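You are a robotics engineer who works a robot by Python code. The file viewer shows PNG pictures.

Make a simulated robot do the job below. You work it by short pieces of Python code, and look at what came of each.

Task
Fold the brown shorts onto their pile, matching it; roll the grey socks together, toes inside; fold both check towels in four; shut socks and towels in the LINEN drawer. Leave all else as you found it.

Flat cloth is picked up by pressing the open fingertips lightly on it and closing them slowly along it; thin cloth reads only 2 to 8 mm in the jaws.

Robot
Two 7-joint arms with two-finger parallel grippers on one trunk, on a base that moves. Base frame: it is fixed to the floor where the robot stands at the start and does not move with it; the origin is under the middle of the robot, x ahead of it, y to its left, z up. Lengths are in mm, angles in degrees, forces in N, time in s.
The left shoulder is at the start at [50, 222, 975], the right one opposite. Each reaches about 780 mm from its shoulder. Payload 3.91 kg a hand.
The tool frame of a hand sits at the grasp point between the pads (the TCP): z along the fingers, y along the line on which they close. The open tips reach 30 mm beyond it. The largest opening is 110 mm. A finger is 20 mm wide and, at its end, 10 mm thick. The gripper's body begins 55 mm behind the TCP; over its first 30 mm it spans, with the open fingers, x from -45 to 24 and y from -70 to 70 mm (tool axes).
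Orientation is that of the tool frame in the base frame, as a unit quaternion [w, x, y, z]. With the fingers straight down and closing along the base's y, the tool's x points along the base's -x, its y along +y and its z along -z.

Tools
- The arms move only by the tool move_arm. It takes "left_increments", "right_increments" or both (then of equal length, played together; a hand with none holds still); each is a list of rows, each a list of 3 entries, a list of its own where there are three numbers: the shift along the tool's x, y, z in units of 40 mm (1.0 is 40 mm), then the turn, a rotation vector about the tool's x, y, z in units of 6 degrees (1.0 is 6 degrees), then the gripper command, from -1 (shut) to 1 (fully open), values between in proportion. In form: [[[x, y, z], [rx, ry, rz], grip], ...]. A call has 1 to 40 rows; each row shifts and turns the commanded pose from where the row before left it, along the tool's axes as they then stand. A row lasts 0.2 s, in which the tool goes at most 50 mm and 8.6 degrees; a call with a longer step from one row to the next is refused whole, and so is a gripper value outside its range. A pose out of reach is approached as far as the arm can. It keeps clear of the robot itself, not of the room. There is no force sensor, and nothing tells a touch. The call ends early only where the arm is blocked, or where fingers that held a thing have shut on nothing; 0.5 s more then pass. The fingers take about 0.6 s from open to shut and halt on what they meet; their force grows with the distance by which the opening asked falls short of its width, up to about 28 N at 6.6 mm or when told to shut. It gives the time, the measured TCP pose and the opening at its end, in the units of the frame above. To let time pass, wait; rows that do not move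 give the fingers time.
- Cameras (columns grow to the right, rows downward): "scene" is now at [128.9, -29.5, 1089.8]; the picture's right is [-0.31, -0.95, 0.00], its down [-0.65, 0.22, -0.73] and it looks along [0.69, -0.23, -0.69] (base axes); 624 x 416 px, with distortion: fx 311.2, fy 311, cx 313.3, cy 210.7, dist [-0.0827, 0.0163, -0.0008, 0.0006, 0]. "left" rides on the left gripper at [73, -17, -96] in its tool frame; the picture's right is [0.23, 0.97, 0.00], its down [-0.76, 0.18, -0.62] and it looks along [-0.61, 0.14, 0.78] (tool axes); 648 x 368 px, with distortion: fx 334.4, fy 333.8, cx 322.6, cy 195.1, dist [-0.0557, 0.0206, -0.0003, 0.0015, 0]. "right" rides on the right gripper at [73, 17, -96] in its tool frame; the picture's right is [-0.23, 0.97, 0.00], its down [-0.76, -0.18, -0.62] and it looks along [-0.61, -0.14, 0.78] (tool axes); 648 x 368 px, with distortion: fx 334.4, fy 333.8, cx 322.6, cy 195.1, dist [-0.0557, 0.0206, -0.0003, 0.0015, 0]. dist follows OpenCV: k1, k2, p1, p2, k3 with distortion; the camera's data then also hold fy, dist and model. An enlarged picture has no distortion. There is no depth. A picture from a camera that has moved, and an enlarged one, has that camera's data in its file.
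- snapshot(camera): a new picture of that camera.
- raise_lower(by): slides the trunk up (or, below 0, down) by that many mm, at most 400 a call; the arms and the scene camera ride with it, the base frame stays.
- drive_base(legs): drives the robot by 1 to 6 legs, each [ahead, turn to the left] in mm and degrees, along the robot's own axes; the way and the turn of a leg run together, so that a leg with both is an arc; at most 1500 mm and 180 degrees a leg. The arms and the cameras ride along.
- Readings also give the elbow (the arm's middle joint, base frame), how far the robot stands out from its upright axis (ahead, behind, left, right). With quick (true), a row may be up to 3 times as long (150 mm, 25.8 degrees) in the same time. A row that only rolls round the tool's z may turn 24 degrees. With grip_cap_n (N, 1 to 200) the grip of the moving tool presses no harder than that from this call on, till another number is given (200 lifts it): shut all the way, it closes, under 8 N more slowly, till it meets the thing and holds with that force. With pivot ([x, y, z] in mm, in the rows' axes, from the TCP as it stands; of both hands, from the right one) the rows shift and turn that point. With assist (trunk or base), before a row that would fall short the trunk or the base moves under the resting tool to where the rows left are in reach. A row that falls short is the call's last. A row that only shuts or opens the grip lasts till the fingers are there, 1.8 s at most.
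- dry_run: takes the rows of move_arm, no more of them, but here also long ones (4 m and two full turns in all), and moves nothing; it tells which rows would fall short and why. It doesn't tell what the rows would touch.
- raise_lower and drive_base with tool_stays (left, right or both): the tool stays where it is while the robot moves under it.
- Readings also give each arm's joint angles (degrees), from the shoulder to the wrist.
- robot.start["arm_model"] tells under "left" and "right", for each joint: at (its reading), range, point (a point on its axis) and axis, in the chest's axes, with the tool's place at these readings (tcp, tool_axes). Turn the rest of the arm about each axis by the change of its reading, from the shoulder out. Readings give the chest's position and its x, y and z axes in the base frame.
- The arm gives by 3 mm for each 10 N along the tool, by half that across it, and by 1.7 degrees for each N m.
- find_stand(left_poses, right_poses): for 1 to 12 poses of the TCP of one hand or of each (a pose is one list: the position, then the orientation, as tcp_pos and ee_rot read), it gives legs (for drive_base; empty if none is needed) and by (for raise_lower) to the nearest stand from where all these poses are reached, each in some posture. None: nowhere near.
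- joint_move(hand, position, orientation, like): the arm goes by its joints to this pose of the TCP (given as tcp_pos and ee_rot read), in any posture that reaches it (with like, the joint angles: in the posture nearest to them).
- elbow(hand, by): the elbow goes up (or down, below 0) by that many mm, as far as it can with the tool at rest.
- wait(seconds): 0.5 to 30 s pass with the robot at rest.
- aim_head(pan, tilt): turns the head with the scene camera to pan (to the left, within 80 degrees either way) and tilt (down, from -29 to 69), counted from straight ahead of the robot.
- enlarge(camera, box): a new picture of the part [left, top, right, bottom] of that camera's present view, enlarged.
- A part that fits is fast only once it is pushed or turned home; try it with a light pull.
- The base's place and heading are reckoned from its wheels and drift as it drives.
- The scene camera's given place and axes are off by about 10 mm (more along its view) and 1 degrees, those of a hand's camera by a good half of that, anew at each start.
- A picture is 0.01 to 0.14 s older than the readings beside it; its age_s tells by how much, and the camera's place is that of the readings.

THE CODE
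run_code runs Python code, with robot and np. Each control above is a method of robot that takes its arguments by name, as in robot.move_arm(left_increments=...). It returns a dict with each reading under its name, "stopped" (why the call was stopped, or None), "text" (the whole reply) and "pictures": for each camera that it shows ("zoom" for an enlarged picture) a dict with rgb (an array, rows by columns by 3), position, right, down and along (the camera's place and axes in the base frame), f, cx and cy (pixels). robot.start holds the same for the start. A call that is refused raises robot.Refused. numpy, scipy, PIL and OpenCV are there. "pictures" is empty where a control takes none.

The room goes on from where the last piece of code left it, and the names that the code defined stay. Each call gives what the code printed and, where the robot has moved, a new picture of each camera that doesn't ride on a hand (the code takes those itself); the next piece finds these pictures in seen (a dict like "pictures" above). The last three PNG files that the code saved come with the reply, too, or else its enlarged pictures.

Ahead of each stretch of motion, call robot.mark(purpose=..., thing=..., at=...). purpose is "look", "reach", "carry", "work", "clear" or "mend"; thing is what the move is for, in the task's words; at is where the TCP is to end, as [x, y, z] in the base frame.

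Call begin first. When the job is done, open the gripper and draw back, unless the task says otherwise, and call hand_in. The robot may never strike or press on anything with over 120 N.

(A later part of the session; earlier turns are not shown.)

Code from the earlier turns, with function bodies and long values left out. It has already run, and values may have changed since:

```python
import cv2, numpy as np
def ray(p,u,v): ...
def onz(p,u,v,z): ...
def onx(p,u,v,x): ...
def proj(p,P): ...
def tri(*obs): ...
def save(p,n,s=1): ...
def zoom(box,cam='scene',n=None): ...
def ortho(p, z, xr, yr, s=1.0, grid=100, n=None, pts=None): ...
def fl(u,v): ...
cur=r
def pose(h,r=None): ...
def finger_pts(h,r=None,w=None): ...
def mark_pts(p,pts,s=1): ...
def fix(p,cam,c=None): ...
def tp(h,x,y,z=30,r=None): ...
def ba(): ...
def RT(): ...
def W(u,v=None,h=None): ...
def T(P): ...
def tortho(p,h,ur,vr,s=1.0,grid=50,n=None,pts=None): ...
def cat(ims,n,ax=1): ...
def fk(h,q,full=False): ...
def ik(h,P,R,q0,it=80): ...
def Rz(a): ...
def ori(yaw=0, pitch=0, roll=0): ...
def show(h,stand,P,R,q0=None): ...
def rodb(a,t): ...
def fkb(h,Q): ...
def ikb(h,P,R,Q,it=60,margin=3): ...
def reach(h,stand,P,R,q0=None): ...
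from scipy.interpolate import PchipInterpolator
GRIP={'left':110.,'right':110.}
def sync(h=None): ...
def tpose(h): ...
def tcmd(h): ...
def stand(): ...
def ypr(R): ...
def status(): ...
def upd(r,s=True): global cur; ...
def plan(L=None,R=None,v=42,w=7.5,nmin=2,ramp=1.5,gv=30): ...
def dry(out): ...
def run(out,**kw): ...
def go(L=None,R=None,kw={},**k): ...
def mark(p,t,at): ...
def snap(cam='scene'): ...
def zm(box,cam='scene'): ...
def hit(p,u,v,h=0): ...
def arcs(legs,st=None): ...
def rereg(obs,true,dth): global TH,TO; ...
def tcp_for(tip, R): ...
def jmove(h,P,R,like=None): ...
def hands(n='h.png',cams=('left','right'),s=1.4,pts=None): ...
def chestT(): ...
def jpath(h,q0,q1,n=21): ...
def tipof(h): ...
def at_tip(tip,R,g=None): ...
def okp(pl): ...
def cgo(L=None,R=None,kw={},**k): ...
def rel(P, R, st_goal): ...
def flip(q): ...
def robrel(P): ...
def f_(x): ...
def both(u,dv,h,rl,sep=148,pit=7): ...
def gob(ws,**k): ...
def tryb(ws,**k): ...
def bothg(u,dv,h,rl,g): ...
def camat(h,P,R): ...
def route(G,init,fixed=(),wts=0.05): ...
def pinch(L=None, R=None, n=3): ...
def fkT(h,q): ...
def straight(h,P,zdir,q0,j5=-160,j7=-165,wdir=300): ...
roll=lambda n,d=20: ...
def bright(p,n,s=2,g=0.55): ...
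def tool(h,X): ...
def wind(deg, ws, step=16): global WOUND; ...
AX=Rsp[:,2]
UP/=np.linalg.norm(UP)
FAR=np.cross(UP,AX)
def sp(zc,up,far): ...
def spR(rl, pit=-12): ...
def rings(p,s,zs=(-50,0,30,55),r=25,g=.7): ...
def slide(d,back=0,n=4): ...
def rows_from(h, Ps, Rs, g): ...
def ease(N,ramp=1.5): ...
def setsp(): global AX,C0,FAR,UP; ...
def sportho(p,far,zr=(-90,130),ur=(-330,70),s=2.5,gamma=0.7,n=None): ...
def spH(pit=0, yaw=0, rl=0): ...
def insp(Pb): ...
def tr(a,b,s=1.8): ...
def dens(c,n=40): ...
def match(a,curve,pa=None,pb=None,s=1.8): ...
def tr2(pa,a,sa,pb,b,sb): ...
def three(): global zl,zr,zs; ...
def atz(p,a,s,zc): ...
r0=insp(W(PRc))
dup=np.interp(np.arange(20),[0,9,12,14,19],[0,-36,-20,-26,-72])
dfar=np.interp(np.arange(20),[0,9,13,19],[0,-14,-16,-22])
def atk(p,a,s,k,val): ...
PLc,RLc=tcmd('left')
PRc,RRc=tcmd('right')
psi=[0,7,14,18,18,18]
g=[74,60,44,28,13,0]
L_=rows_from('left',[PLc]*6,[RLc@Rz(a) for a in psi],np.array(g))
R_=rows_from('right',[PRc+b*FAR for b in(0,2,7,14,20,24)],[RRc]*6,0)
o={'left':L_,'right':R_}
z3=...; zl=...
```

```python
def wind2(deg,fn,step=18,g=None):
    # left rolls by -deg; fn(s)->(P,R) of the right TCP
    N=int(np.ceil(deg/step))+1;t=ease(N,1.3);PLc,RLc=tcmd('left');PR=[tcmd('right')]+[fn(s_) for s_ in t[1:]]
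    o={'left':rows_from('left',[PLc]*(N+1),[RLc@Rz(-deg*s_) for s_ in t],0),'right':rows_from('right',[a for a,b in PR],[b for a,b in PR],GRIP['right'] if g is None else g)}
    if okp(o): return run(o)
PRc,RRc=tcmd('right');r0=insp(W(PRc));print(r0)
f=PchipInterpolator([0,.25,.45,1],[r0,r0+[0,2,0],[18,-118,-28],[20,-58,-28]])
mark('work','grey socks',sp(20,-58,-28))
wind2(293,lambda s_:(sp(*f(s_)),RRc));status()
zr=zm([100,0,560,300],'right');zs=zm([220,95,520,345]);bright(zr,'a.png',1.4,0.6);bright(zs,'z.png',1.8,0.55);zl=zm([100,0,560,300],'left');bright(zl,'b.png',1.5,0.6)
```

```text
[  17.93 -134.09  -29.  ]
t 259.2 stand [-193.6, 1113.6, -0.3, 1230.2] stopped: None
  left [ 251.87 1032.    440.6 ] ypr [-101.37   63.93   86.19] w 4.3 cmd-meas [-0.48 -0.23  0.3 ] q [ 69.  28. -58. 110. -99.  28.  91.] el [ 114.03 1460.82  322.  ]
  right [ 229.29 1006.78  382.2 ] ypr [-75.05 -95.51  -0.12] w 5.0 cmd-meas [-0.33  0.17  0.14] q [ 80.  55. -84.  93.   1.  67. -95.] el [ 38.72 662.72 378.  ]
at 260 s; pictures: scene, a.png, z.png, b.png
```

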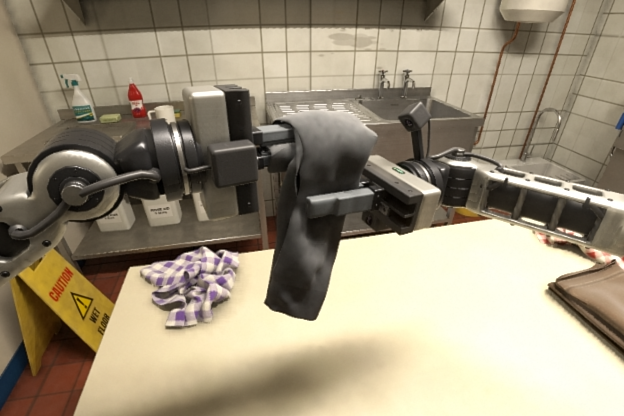

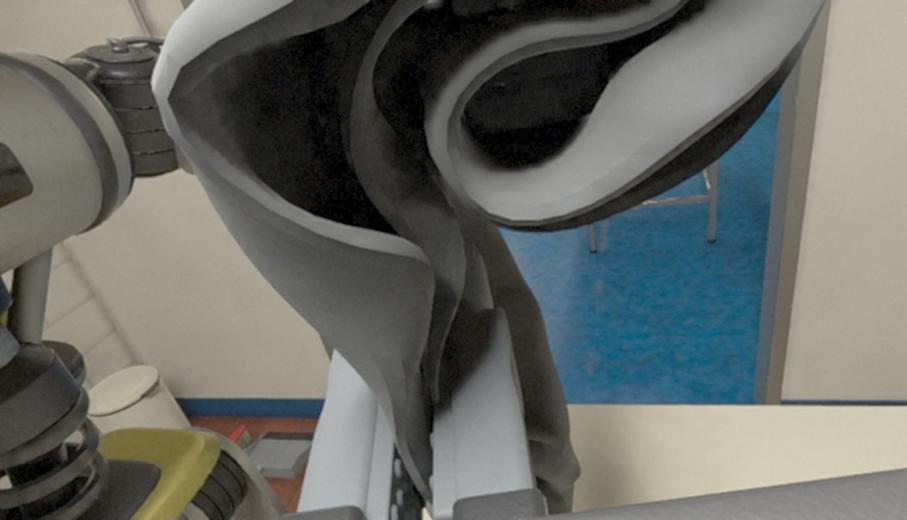

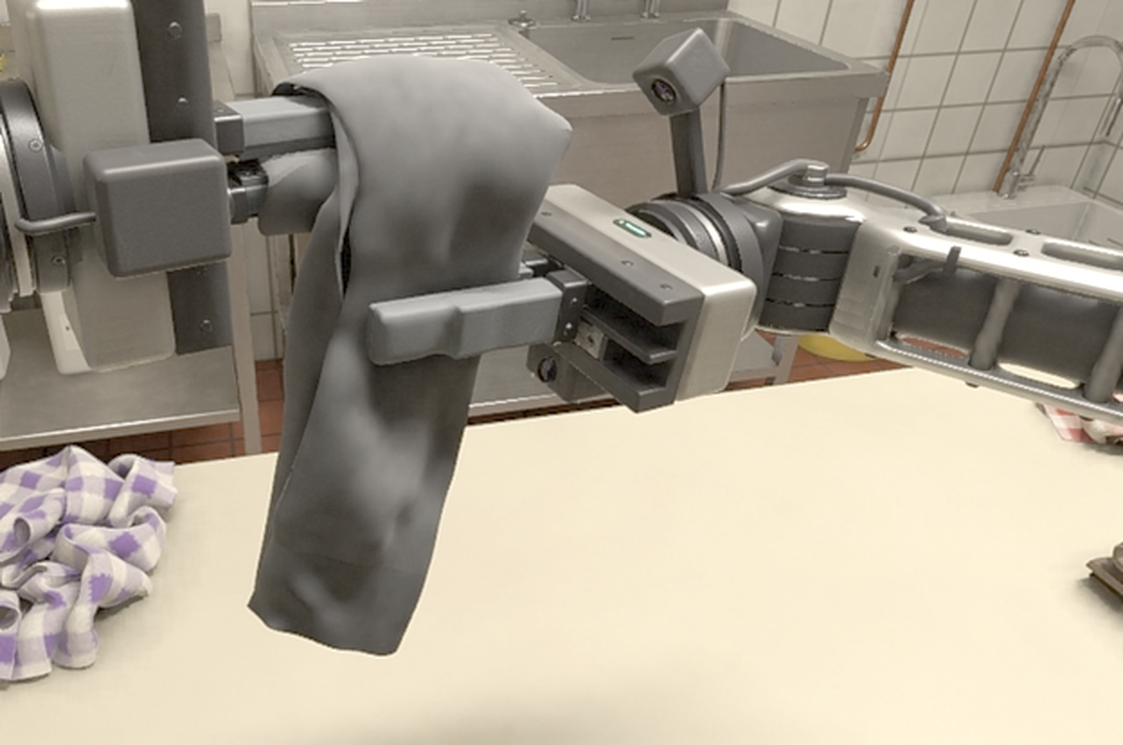

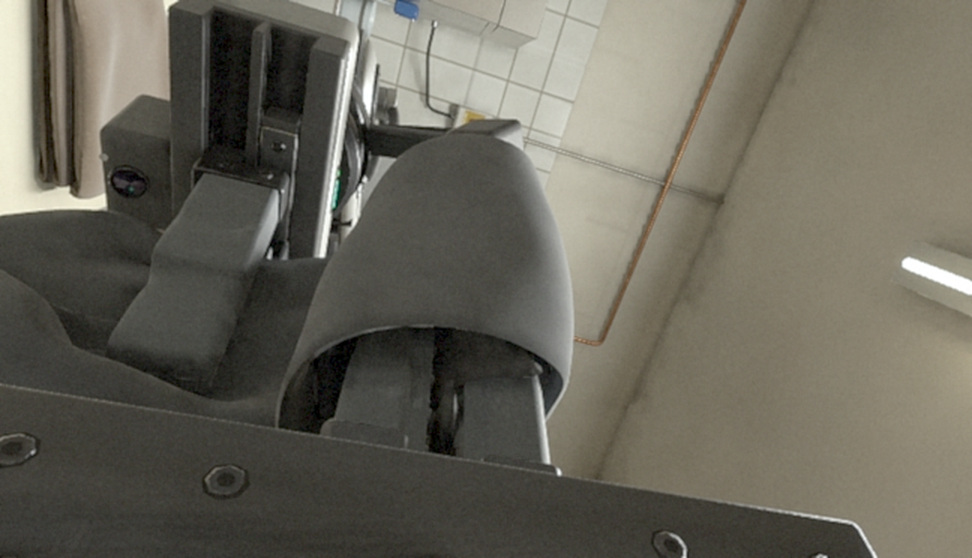

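```python
Rr=spH(2,0)
mark('work','grey socks',sp(-6,-160,-32))
cgo(R=[at_tip(sp(-10,-58,-29),Rr,14),at_tip(sp(-20,-100,-31),Rr,16),at_tip(sp(-38,-158,-32),Rr,16)],v=25,gv=14)
pinch(R=0*FAR,n=1);status()
zr=zm([100,0,560,300],'right');zs=zm([220,95,520,345]);bright(zr,'a.png',1.4,0.6);bright(zs,'z.png',1.8,0.55);zl=zm([0,0,460,300],'left');bright(zl,'b.png',1.5,0.6)
print(robot.dry_run(left_increments=roll(16,-19.8))['text'])
```

```text
t 262.1 stand [-193.6, 1113.6, -0.3, 1229.7] stopped: None
  left [ 251.77 1031.98  440.5 ] ypr [-102.39   62.91   86.34] w 4.3 cmd-meas [-0.38 -0.21  0.4 ] q [ 69.  28. -58. 110. -99.  28.  91.] el [ 115.01 1461.    322.  ]
  right [ 218.33 1035.39  282.4 ] ypr [-75.17 -93.44   0.02] w 4.0 cmd-meas [-1.1   0.47 -0.25] q [  70.   50.  -89.   91.   -2.   64. -106.] el [ 48.22 677.64 341.  ]
every row is in reach
at 262 s; pictures: scene, a.png, z.png, b.png
```

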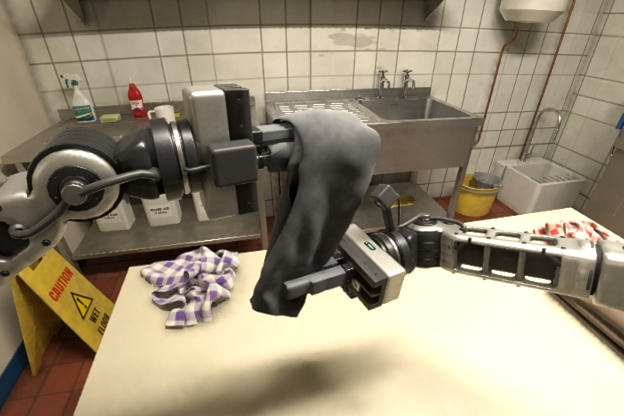

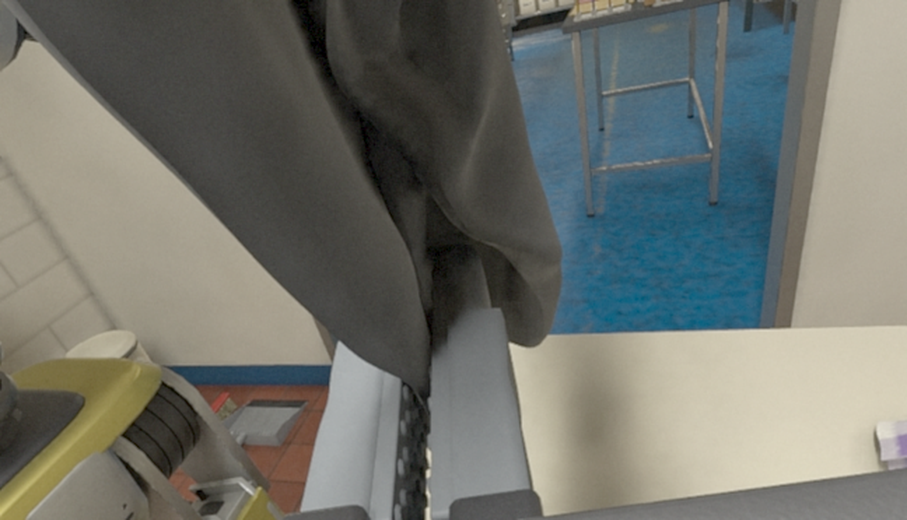

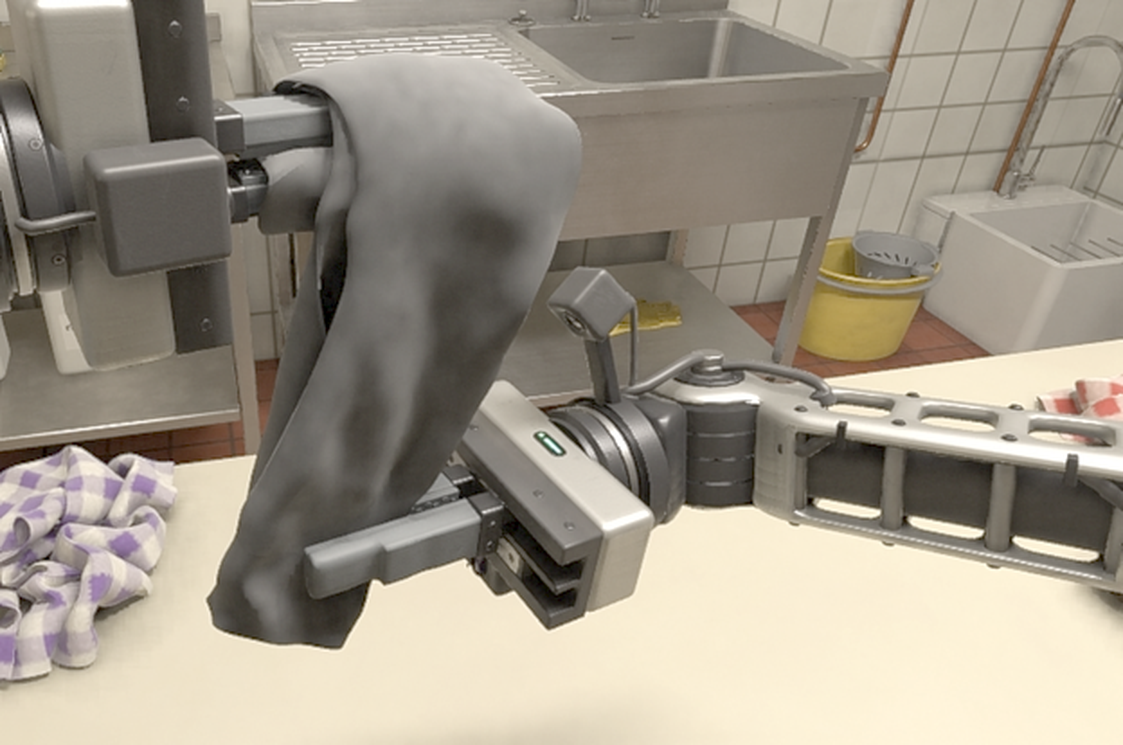

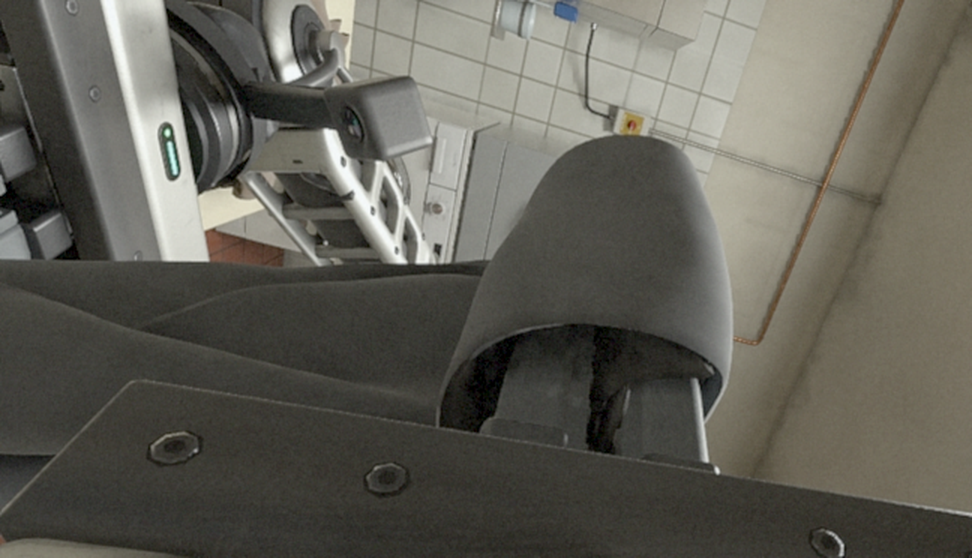

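```python
PRc,RRc=tcmd('right');r0=insp(W(PRc));print(r0)
f=PchipInterpolator([0,.2,.5,1],[r0,[36,-132,-33],[48,-97,-34],[48,-72+28,-38]])
mark('work','grey socks',sp(48,-44,-38))
print(wind2(130,lambda s_:(sp(*f(s_*130/235)),RRc)));status()
zr=zm([100,0,560,300],'right');zs=zm([220,95,520,345]);bright(zr,'a.png',1.4,0.6);bright(zs,'z.png',1.8,0.55)
```

```text
[  -8.02 -159.05  -32.  ]
True
t 265.6 stand [-193.6, 1113.6, -0.3, 1230.2] stopped: None
  left [ 252.05 1031.52  440.4 ] ypr [-73.88  87.92 -43.14] w 4.3 cmd-meas [-0.66  0.25  0.5 ] q [100.  34. -94. 110. -20.  -0. 161.] el [ 111.02 1488.73  451.  ]
  right [230.68 979.39 348.4 ] ypr [-75.   -93.5   -0.03] w 4.0 cmd-meas [-0.92 -0.17  0.05] q [ 76.  57. -85.  90.  -2.  72. -97.] el [ 28.79 655.84 370.  ]
at 266 s; pictures: scene, a.png, z.png
```

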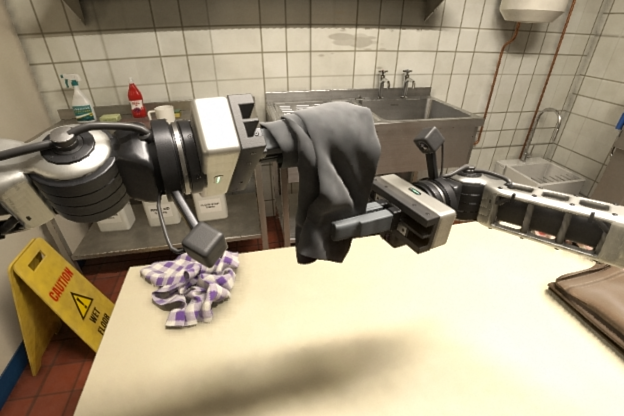

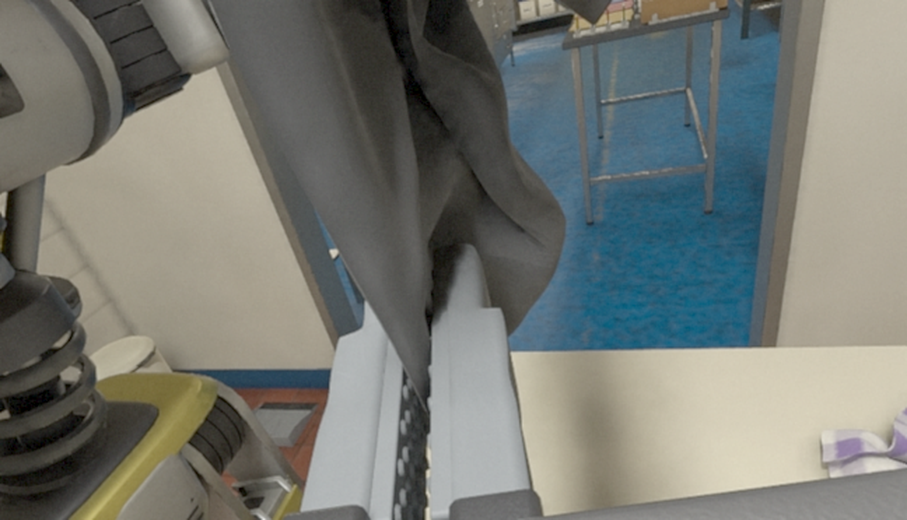

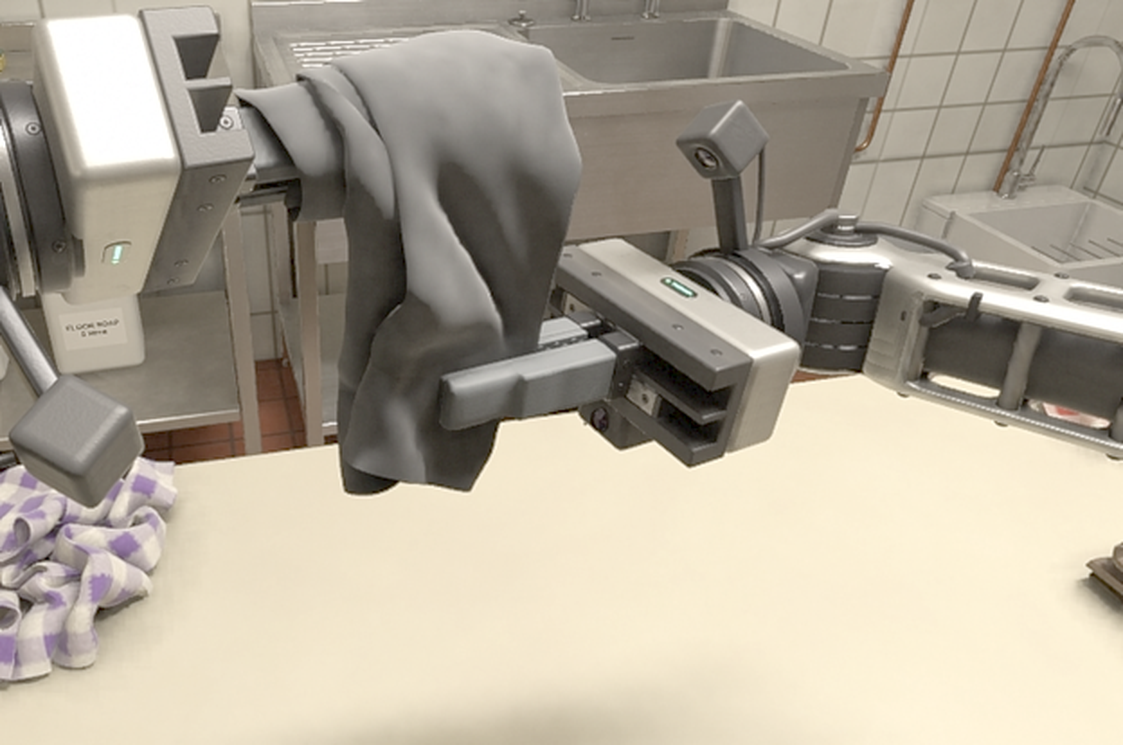

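```python
PRc,RRc=tcmd('right');r0=insp(W(PRc));print(r0)
f=PchipInterpolator([0,.4,1],[r0,[38,-70,-35],[34,-42,-40]])
mark('work','grey socks',sp(34,-42,-40))
print(wind2(95,lambda s_:(sp(*f(s_)),RRc)));status()
zr=zm([100,0,560,300],'right');zs=zm([220,85,490,305]);bright(zr,'a.png',1.4,0.6);bright(zs,'z.png',1.8,0.55)
for rl,pit in((0,-15),(-20,-20),(0,-30),(0,-45),(20,-30)):
    R_=spR(rl,pit);print(rl,pit,ypr(R_));show('right',stand(),sp(45,0,0),R_,cur['right_joint angles'])
```

```text
[ 48.   -91.09 -34.26]
True
t 267.6 stand [-193.7, 1113.6, -0.3, 1230.2] stopped: None
  left [ 251.95 1032.11  440.3 ] ypr [103.21 -87.82 -41.92] w 4.3 cmd-meas [-0.56 -0.35  0.6 ] q [100.  34. -95. 110.  62.   0. 174.] el [ 111.02 1488.73  453.  ]
  right [221.55 989.43 397.9 ] ypr [-75.   -93.5   -0.03] w 4.0 cmd-meas [-0.53  0.49  0.03] q [ 81.  58. -82.  95.  -1.  69. -91.] el [ 26.37 652.36 385.  ]
0 -15 [-75.28 -16.67   0.  ]
right [262.82 988.26 439.59] q [121.  34. -97.  80. -52.  95. -54.] err 0 0 sh [-145.  891.  410.] el [ 78. 742. 541.] wr [277. 936. 622.]
-20 -20 [-74.68 -21.77 -19.99]
right [262.82 988.26 439.59] q [ 122.   23. -111.   61.  -32.  108.  -60.] err 0 0 sh [-145.  891.  410.] el [ 96. 790. 554.] wr [340. 936. 605.]
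0 -30 [-75.28 -31.67   0.  ]
right [262.82 988.26 439.59] q [111.  39. -86.  80. -49.  92. -55.] err 0 0 sh [-145.  891.  410.] el [ 81. 718. 500.] wr [288. 892. 601.]
0 -45 [-75.28 -46.67   0.  ]
right [262.82 988.26 439.59] q [105.  44. -83.  81. -40.  87. -60.] err 0 0 sh [-145.  891.  410.] el [ 75. 699. 473.] wr [298. 855. 570.]
20 -30 [-75.89 -31.77  19.99]
right [262.82 988.26 439.59] q [110.  49. -82.  97. -59.  77. -57.] err 0 0 sh [-145.  891.  410.] el [ 53. 680. 484.] wr [234. 878. 591.]
at 268 s; pictures: scene, a.png, z.png
```

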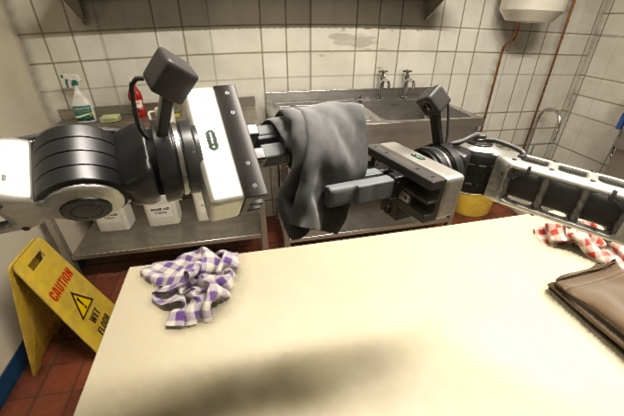

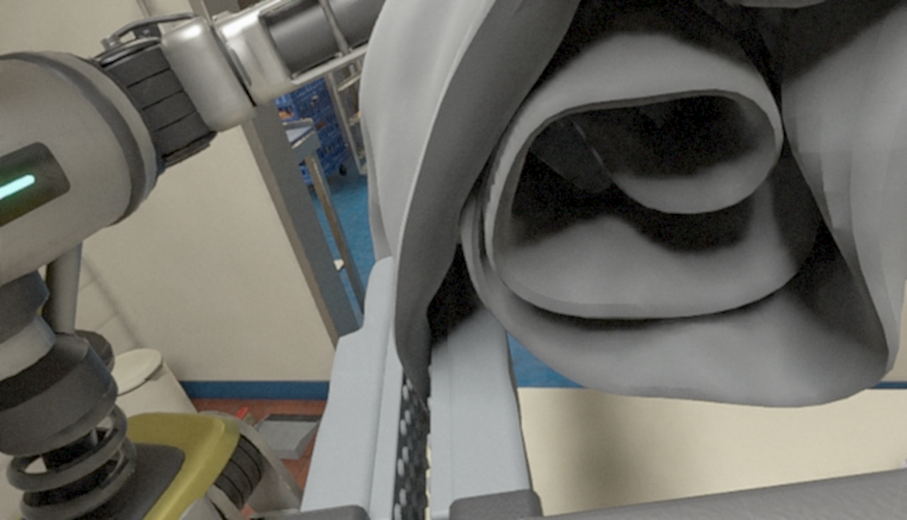

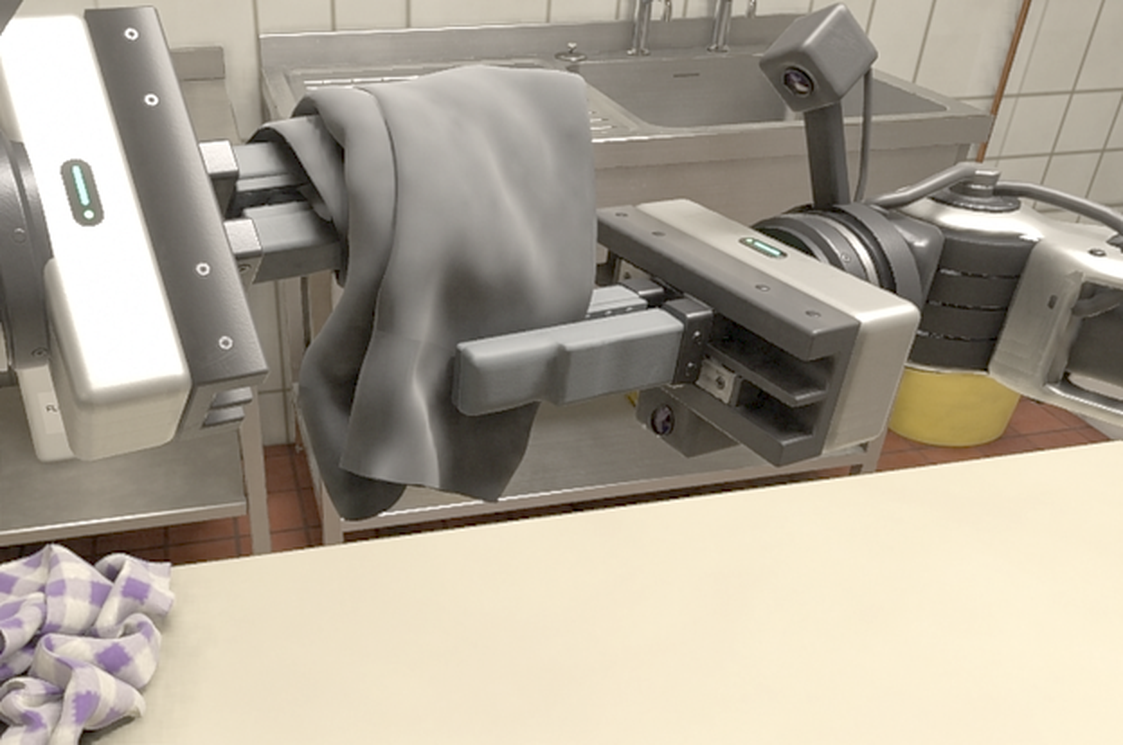

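```python
PRc,RRc=tcmd('right');PLc,RLc=tcmd('left')
Rg=spR(0,-12)
pl=plan(R=[(PRc+[0,0,0],RRc,13),(sp(82,-42,-40),RRc,18),(sp(125,-10,-25),spH(-25),50),(sp(112,45,-3),spR(0,-30),84),(sp(75,62,0),Rg,92)],v=[10,22,36,36,30],gv=16)
N=len(pl['right'][0]);t=np.clip((np.arange(N+1)-4)/7,0,1);t=t*t*(3-2*t)
pl['left']=rows_from('left',[PLc]*(N+1),[RLc@Rz(-90*s_) for s_ in t],0)
if okp(pl):
    mark('work','grey socks',sp(75,62,0));run(pl);status()
    zr=snap('right');zs=zm([220,85,490,305]);bright(zr,'a.png',1.7,0.6);bright(zs,'z.png',1.8,0.55)
```

```text
t 273.9 stand [-193.6, 1113.6, -0.3, 1230.4] stopped: None
  left [ 251.62 1031.65  440.5 ] ypr [106.6  -87.28  48.1 ] w 4.3 cmd-meas [-0.23  0.12  0.4 ] q [100.  34. -94. 110. 152.  -0. 174.] el [ 111.02 1488.73  452.  ]
  right [271.09 957.63 500.9 ] ypr [-75.16 -13.4    0.46] w 91.1 cmd-meas [-0.2  -0.11 -0.21] q [125.  31. -94.  68. -54. 107. -60.] el [ 72.28 758.21 562.  ]
at 274 s; pictures: scene, a.png, z.png
```

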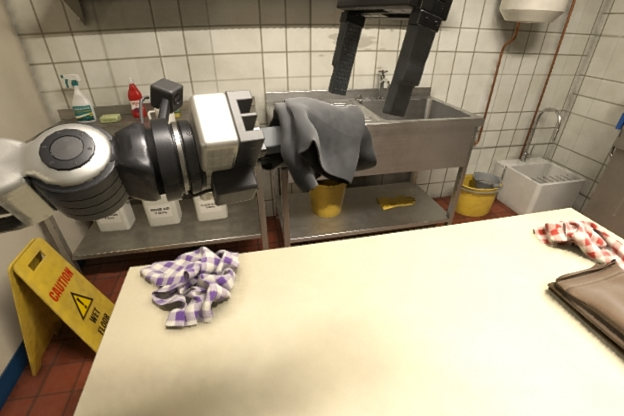

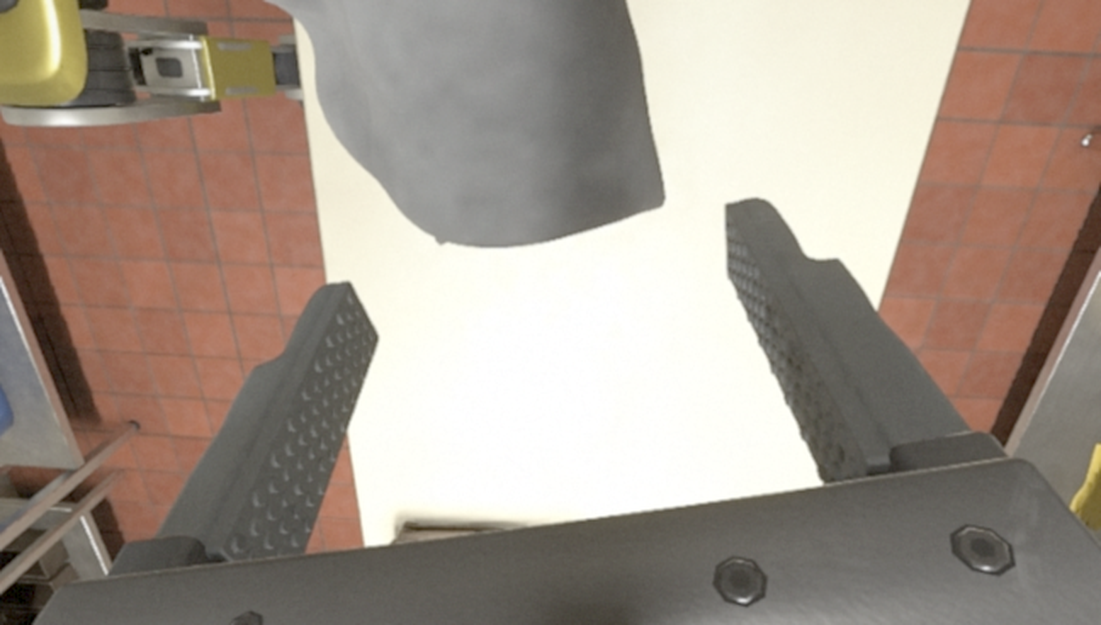

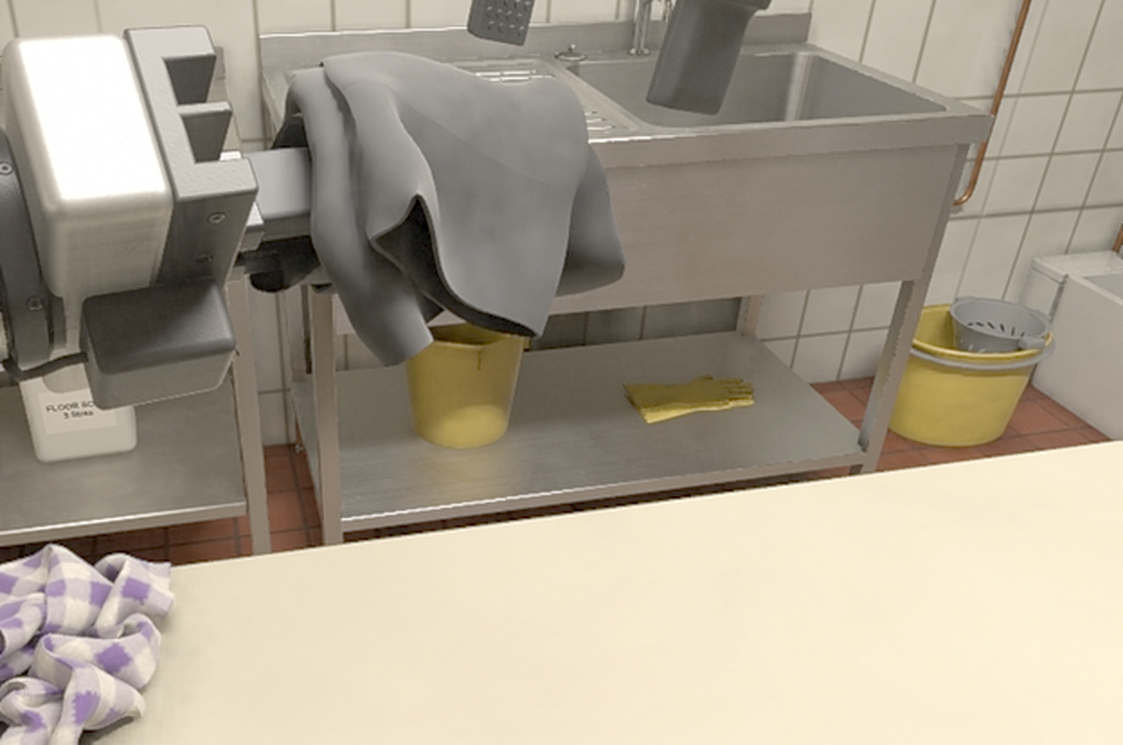

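```python
for nm,a in dict(nearmid=(320,110),near2=(370,175),end_near=(440,242),end_mid=(520,245),end_far=(662,203),far=(640,60),cuff=(275,3)).items(): print(nm,[atk(zr,a,1.7,1,k) for k in(20,0,-20,-40)])
for nm,a in dict(cuffY=(535,335),cuffYin=(415,200),cuffX=(390,362),heel=(622,270),top=(580,100),topin=(295,90),toe=(255,280),edge=(572,230)).items(): print(nm,[atk(zs,a,1.8,2,k) for k in(-60,-45,-30,-15,0)])
zl=zm([100,0,560,300],'left');bright(zl,'b.png',1.5,0.6)
```

```text
nearmid [array([ 20.,  20., -44.]), array([ 20.,   0., -53.]), array([ 20., -20., -61.]), array([ 20., -40., -70.])]
near2 [array([ 38.,  20., -37.]), array([ 40.,   0., -45.]), array([ 43., -20., -53.]), array([ 45., -40., -60.])]
end_near [array([ 59.,  20., -25.]), array([ 64.,   0., -31.]), array([ 69., -20., -37.]), array([ 75., -40., -43.])]
end_mid [array([64., 20., -4.]), array([70.,  0., -7.]), array([ 76., -20., -10.]), array([ 82., -40., -14.])]
end_far [array([61., 20., 34.]), array([66.,  0., 36.]), array([ 72., -20.,  38.]), array([ 77., -40.,  41.])]
far [array([26., 20., 34.]), array([27.,  0., 36.]), array([ 28., -20.,  38.]), array([ 29., -40.,  40.])]
cuff [array([ -4.,  20., -46.]), array([ -7.,   0., -54.]), array([-11., -20., -63.]), array([-14., -40., -72.])]
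cuffY [array([ 21., -23., -60.]), array([ 32., -32., -45.]), array([ 42., -41., -30.]), array([ 53., -50., -15.]), array([ 63., -59.,   0.])]
cuffYin [array([-18.,  21., -60.]), array([-10.,  15., -45.]), array([ -2.,   9., -30.]), array([  5.,   4., -15.]), array([13., -2.,  0.])]
cuffX [array([-24., -22., -60.]), array([-17., -31., -45.]), array([ -9., -40., -30.]), array([ -2., -49., -15.]), array([  5., -57.,   0.])]
heel [array([ 49.,  -8., -60.]), array([ 61., -16., -45.]), array([ 74., -24., -30.]), array([ 86., -32., -15.]), array([ 99., -40.,   0.])]
top [array([ 28.,  41., -60.]), array([ 39.,  37., -45.]), array([ 50.,  32., -30.]), array([ 61.,  28., -15.]), array([72., 23.,  0.])]
topin [array([-48.,  50., -60.]), array([-42.,  46., -45.]), array([-37.,  42., -30.]), array([-31.,  38., -15.]), array([-25.,  34.,   0.])]
toe [array([-60.,   7., -60.]), array([-55.,   0., -45.]), array([-50.,  -6., -30.]), array([-45., -13., -15.]), array([-40., -20.,   0.])]
edge [array([ 30.,   7., -60.]), array([ 41.,  -0., -45.]), array([ 52.,  -7., -30.]), array([ 63., -14., -15.]), array([ 75., -21.,   0.])]
at 274 s; pictures: b.png
```

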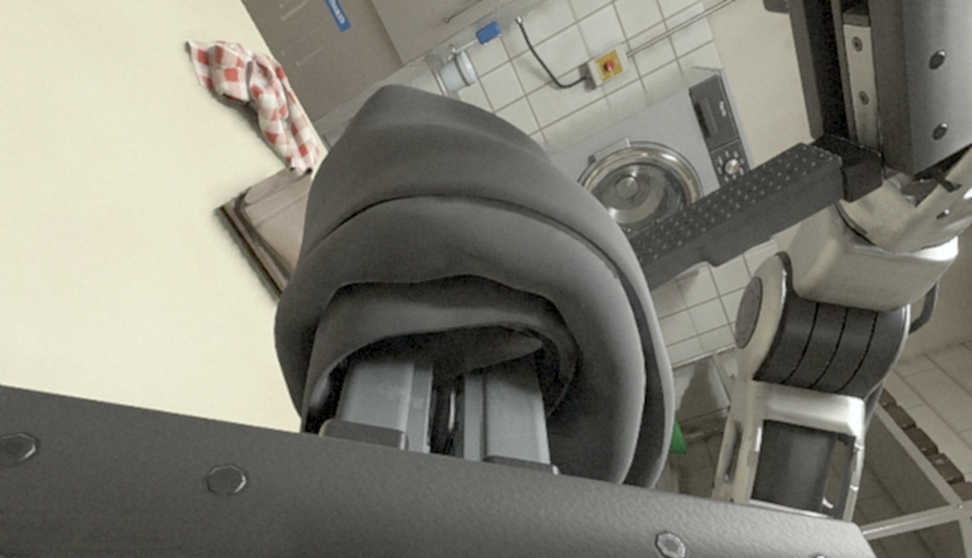

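```python
mark('reach','sock roll',sp(48,4,-2))
cgo(R=[(sp(57,42,-3),Rg,100),(sp(48,4,-4),Rg,100)],v=20)
pinch(R=3*FAR,n=6);print(cur['right_width'])
z0=zm([220,85,490,305]);bright(z0,'c.png',1.5,0.55)
PLc,RLc=tcmd('left');PRc,RRc=tcmd('right')
t=np.concatenate([[0,0,0],ease(7)])
o={'left':rows_from('left',[PLc]*len(t),[RLc@Rz(22*s_) for s_ in t],np.array([0,13,13]+[9]*8)),'right':rows_from('right',[PRc+AX*38*s_ for s_ in t],[RRc]*len(t),0)}
if okp(o):
    mark('carry','sock roll',PRc+AX*38);run(o);status()
    zs=zm([220,85,490,305]);bright(zs,'z.png',1.8,0.55);zl=zm([100,0,560,300],'left');bright(zl,'b.png',1.5,0.6)
```

```text
STOPPED stopped in row 5 (right hand): the held thing left the tool; the commanded pose is now the measured one
27.1
t 286.5 stand [-193.6, 1113.6, -0.3, 1230.4] stopped: None
  left [ 251.45 1032.63  441.3 ] ypr [105.27 -87.84  26.  ] w 8.9 cmd-meas [-0.76  0.27 -0.5 ] q [100.  34. -94. 110. 142.  -1. 162.] el [ 110.84 1489.72  451.  ]
  right [273.08 946.61 442.5 ] ypr [-75.39 -13.31   0.35] w 8.2 cmd-meas [ 0.03 -0.37 -0.7 ] q [120.  37. -95.  78. -57. 101. -58.] el [ 72.16 730.75 533.  ]
at 287 s; pictures: scene, c.png, z.png, b.png
```

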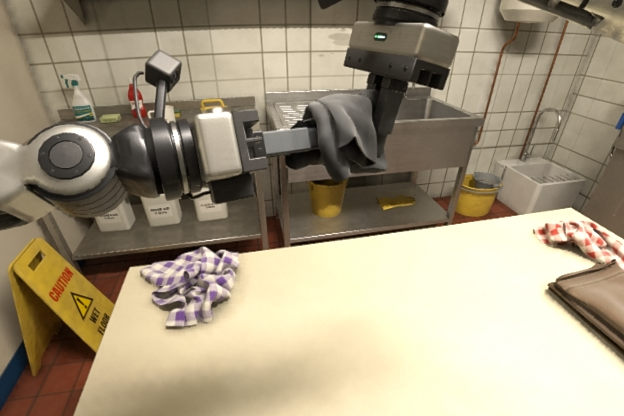

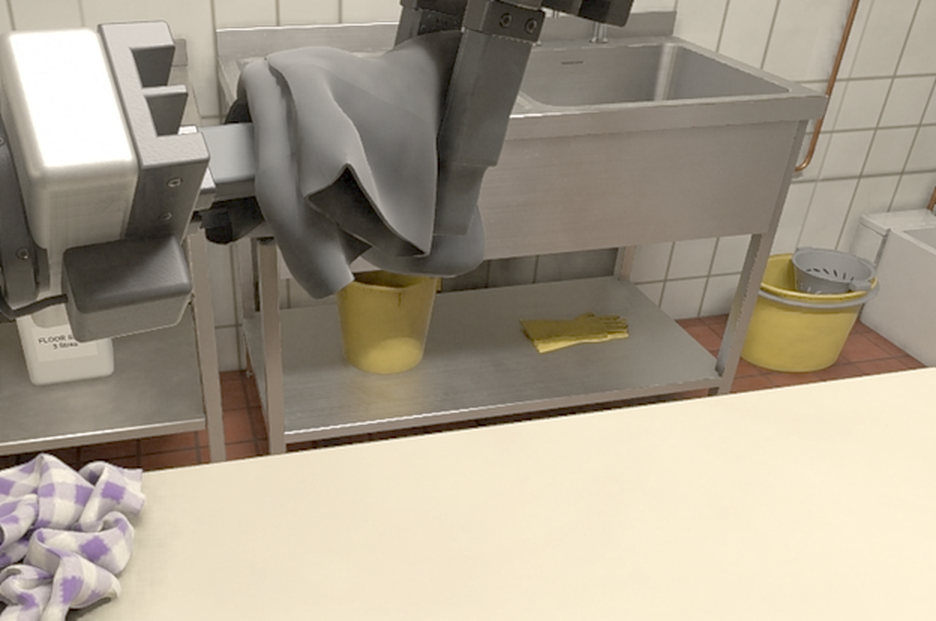

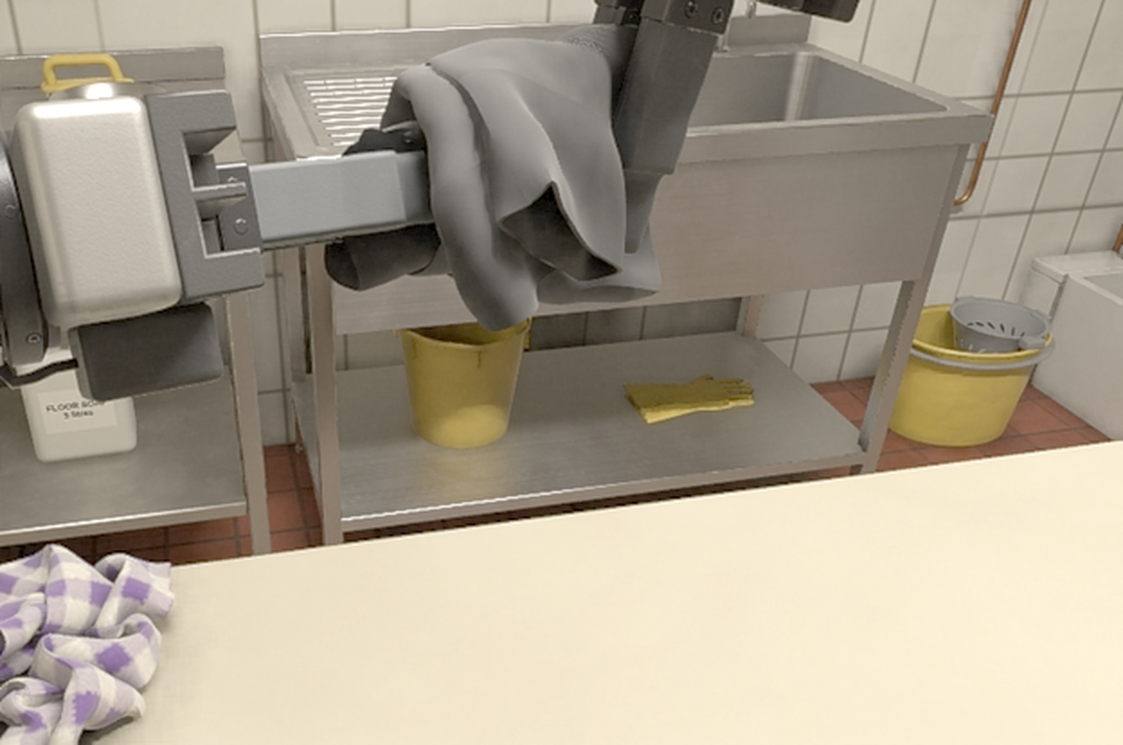

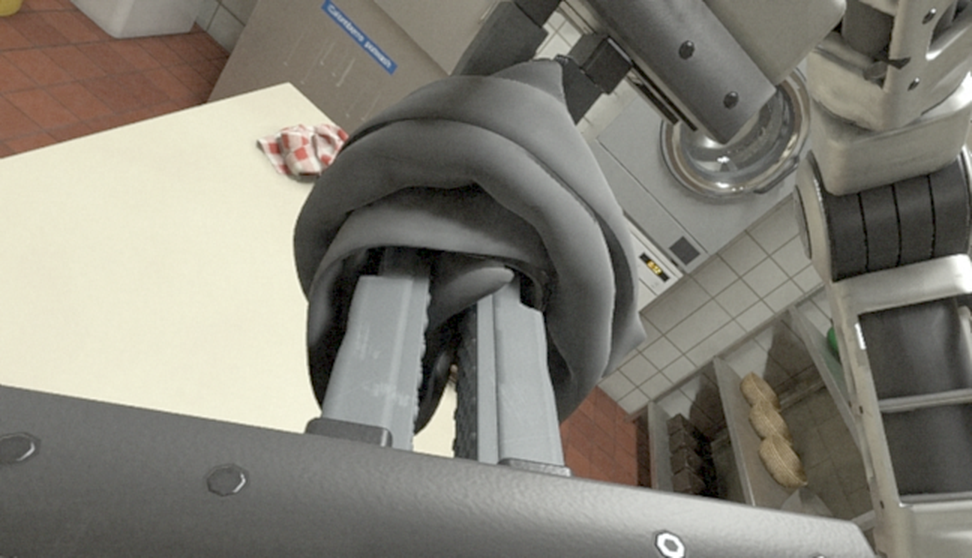

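```python
PLc,RLc=tcmd('left');PRc,RRc=tcmd('right')
t=ease(8)
o={'left':rows_from('left',[PLc]*len(t),[RLc]*len(t),np.array([9]+[12.5]*8)),'right':rows_from('right',[PRc+AX*66*s_ for s_ in t],[RRc]*len(t),0)}
if okp(o):
    mark('carry','sock roll',PRc+AX*66);run(o);status()
    zs=zm([250,70,490,250]);bright(zs,'z.png',1.8,0.55);zl=zm([180,0,500,210],'left');bright(zl,'b.png',1.6,0.6);zr=snap('right');bright(zr,'a.png',1.5,0.6)
```

```text
t 288.6 stand [-193.6, 1113.6, -0.2, 1230.4] stopped: None
  left [ 251.02 1032.15  441.  ] ypr [105.32 -87.88  26.07] w 12.9 cmd-meas [-0.34  0.75 -0.2 ] q [100.  34. -94. 110. 142.  -1. 162.] el [ 110.84 1489.72  452.  ]
  right [289.82 882.66 440.1 ] ypr [-75.39 -13.4    0.27] w 8.2 cmd-meas [ 0.05 -0.23 -0.22] q [118.  41. -95.  72. -60. 105. -68.] el [ 62.39 711.71 522.  ]
at 289 s; pictures: scene, z.png, b.png, a.png
```

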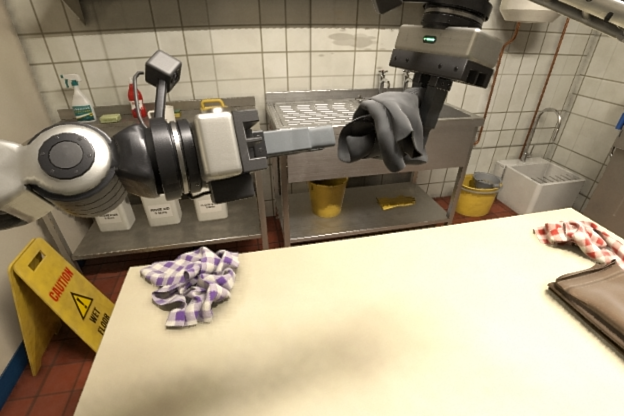

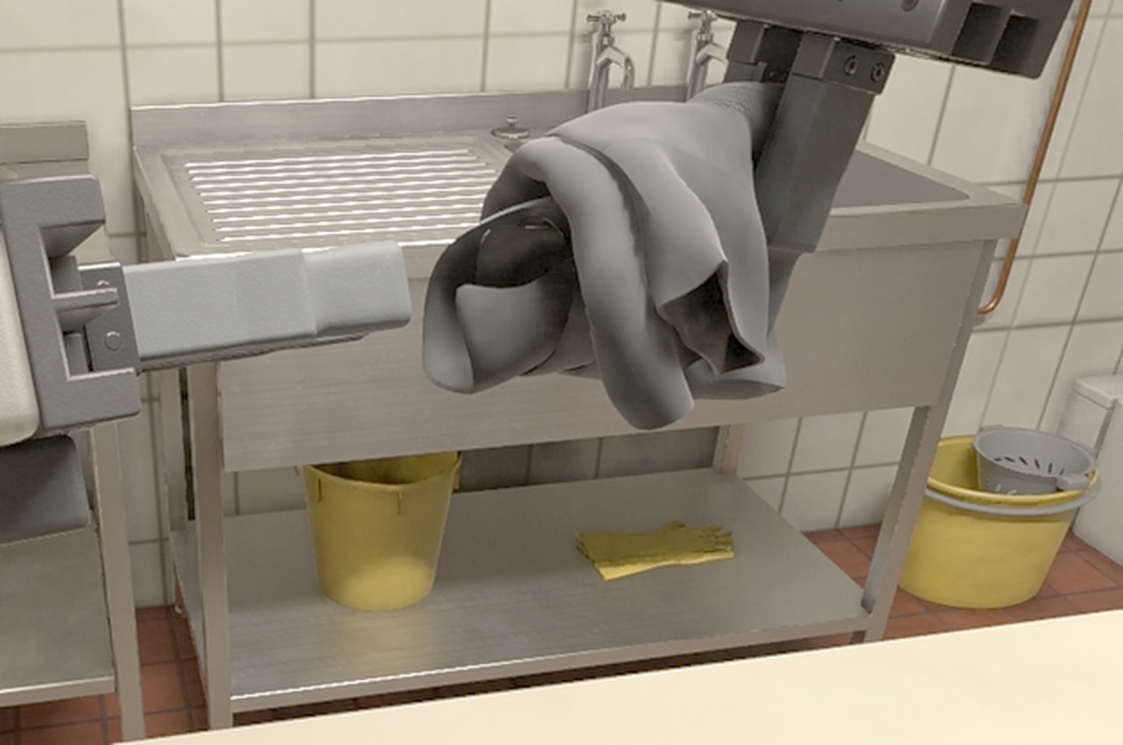

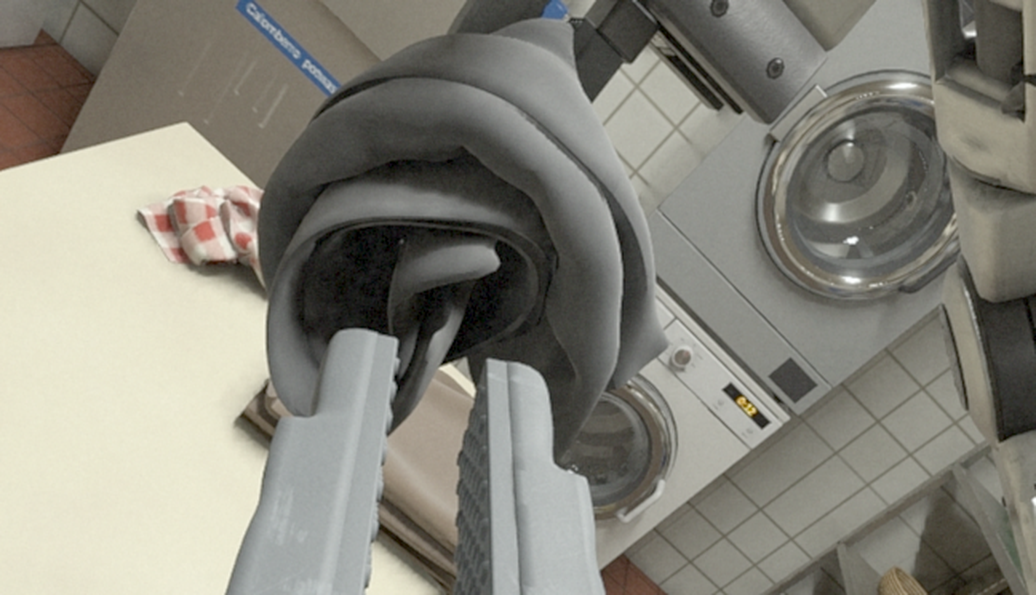

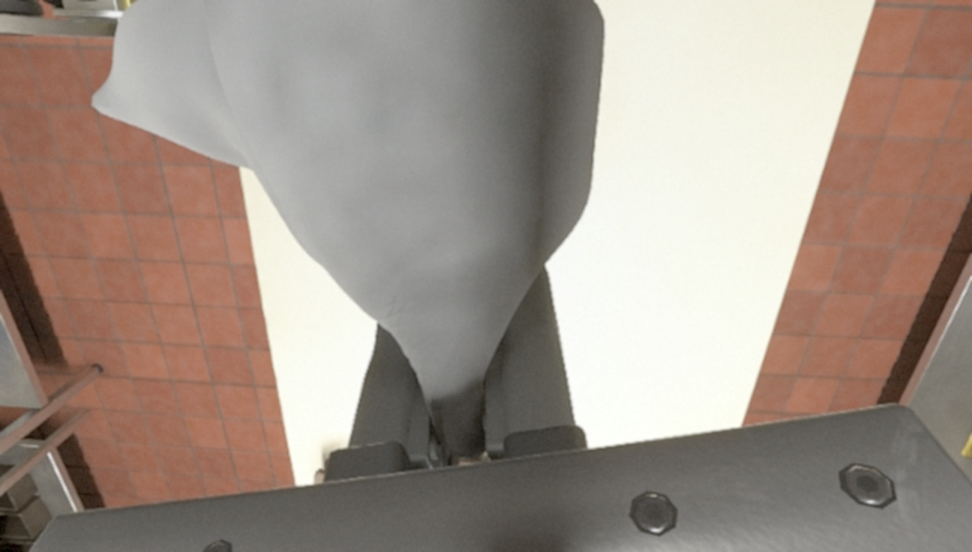

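```python
for nm,a in dict(tip=(428,345),low=(470,390),rimtop=(470,228),toe=(458,290),Xin=(575,230),Xtop=(500,175),cuffX=(645,425),cuffY=(762,360),bot=(560,372)).items(): print(nm,[atk(zs,a,1.8,2,k) for k in(-45,-20,0,15,30)])
for nm,a in dict(rim_far=(280,330),rimtop=(420,222),rimnear=(545,280),toetip=(495,258),toelow=(400,420),Xtop=(440,150),far=(262,230),near=(620,330)).items(): print(nm,[atk(zl,a,1.6,0,k) for k in(40,55,70,85)])
```

```text
tip [array([ 17.,   3., -45.]), array([ 33.,  -8., -20.]), array([ 46., -17.,   0.]), array([ 56., -23.,  15.]), array([ 66., -30.,  30.])]
low [array([ 30., -10., -45.]), array([ 48., -22., -20.]), array([ 61., -32.,   0.]), array([ 72., -40.,  15.]), array([ 82., -47.,  30.])]
rimtop [array([ 26.,  29., -45.]), array([ 43.,  21., -20.]), array([57., 14.,  0.]), array([67.,  9., 15.]), array([77.,  4., 30.])]
toe [array([ 24.,  15., -45.]), array([ 41.,   5., -20.]), array([54., -2.,  0.]), array([65., -8., 15.]), array([ 75., -14.,  30.])]
Xin [array([ 55.,  25., -45.]), array([ 75.,  17., -20.]), array([91., 10.,  0.]), array([103.,   5.,  15.]), array([115.,  -0.,  30.])]
Xtop [array([ 32.,  40., -45.]), array([ 50.,  33., -20.]), array([64., 27.,  0.]), array([75., 23., 15.]), array([86., 19., 30.])]
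cuffX [array([ 87., -29., -45.]), array([110., -44., -20.]), array([129., -55.,   0.]), array([144., -64.,  15.]), array([158., -73.,  30.])]
cuffY [array([124., -17., -45.]), array([152., -30., -20.]), array([174., -40.,   0.]), array([191., -48.,  15.]), array([208., -56.,  30.])]
bot [array([ 56.,  -9., -45.]), array([ 76., -22., -20.]), array([ 93., -32.,   0.]), array([105., -39.,  15.]), array([117., -47.,  30.])]
rim_far [array([ 40., -11.,  25.]), array([ 55., -18.,  23.]), array([ 70., -26.,  21.]), array([ 85., -34.,  19.])]
rimtop [array([40., 19., 18.]), array([55., 14., 15.]), array([70., 10., 12.]), array([85.,  5., 10.])]
rimnear [array([40., 25., -3.]), array([55., 20., -9.]), array([ 70.,  16., -14.]), array([ 85.,  12., -19.])]
toetip [array([40., 22.,  5.]), array([55., 18.,  1.]), array([70., 13., -3.]), array([85.,  9., -7.])]
toelow [array([ 40., -12.,  -1.]), array([ 55., -20.,  -6.]), array([ 70., -28., -11.]), array([ 85., -36., -16.])]
Xtop [array([40., 30., 22.]), array([55., 26., 20.]), array([70., 22., 18.]), array([85., 19., 15.])]
far [array([40.,  2., 36.]), array([55., -4., 36.]), array([ 70., -11.,  35.]), array([ 85., -17.,  34.])]
near [array([ 40.,  26., -19.]), array([ 55.,  22., -26.]), array([ 70.,  18., -33.]), array([ 85.,  14., -39.])]
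at 289 s; pictures: none, as the robot has not moved
```

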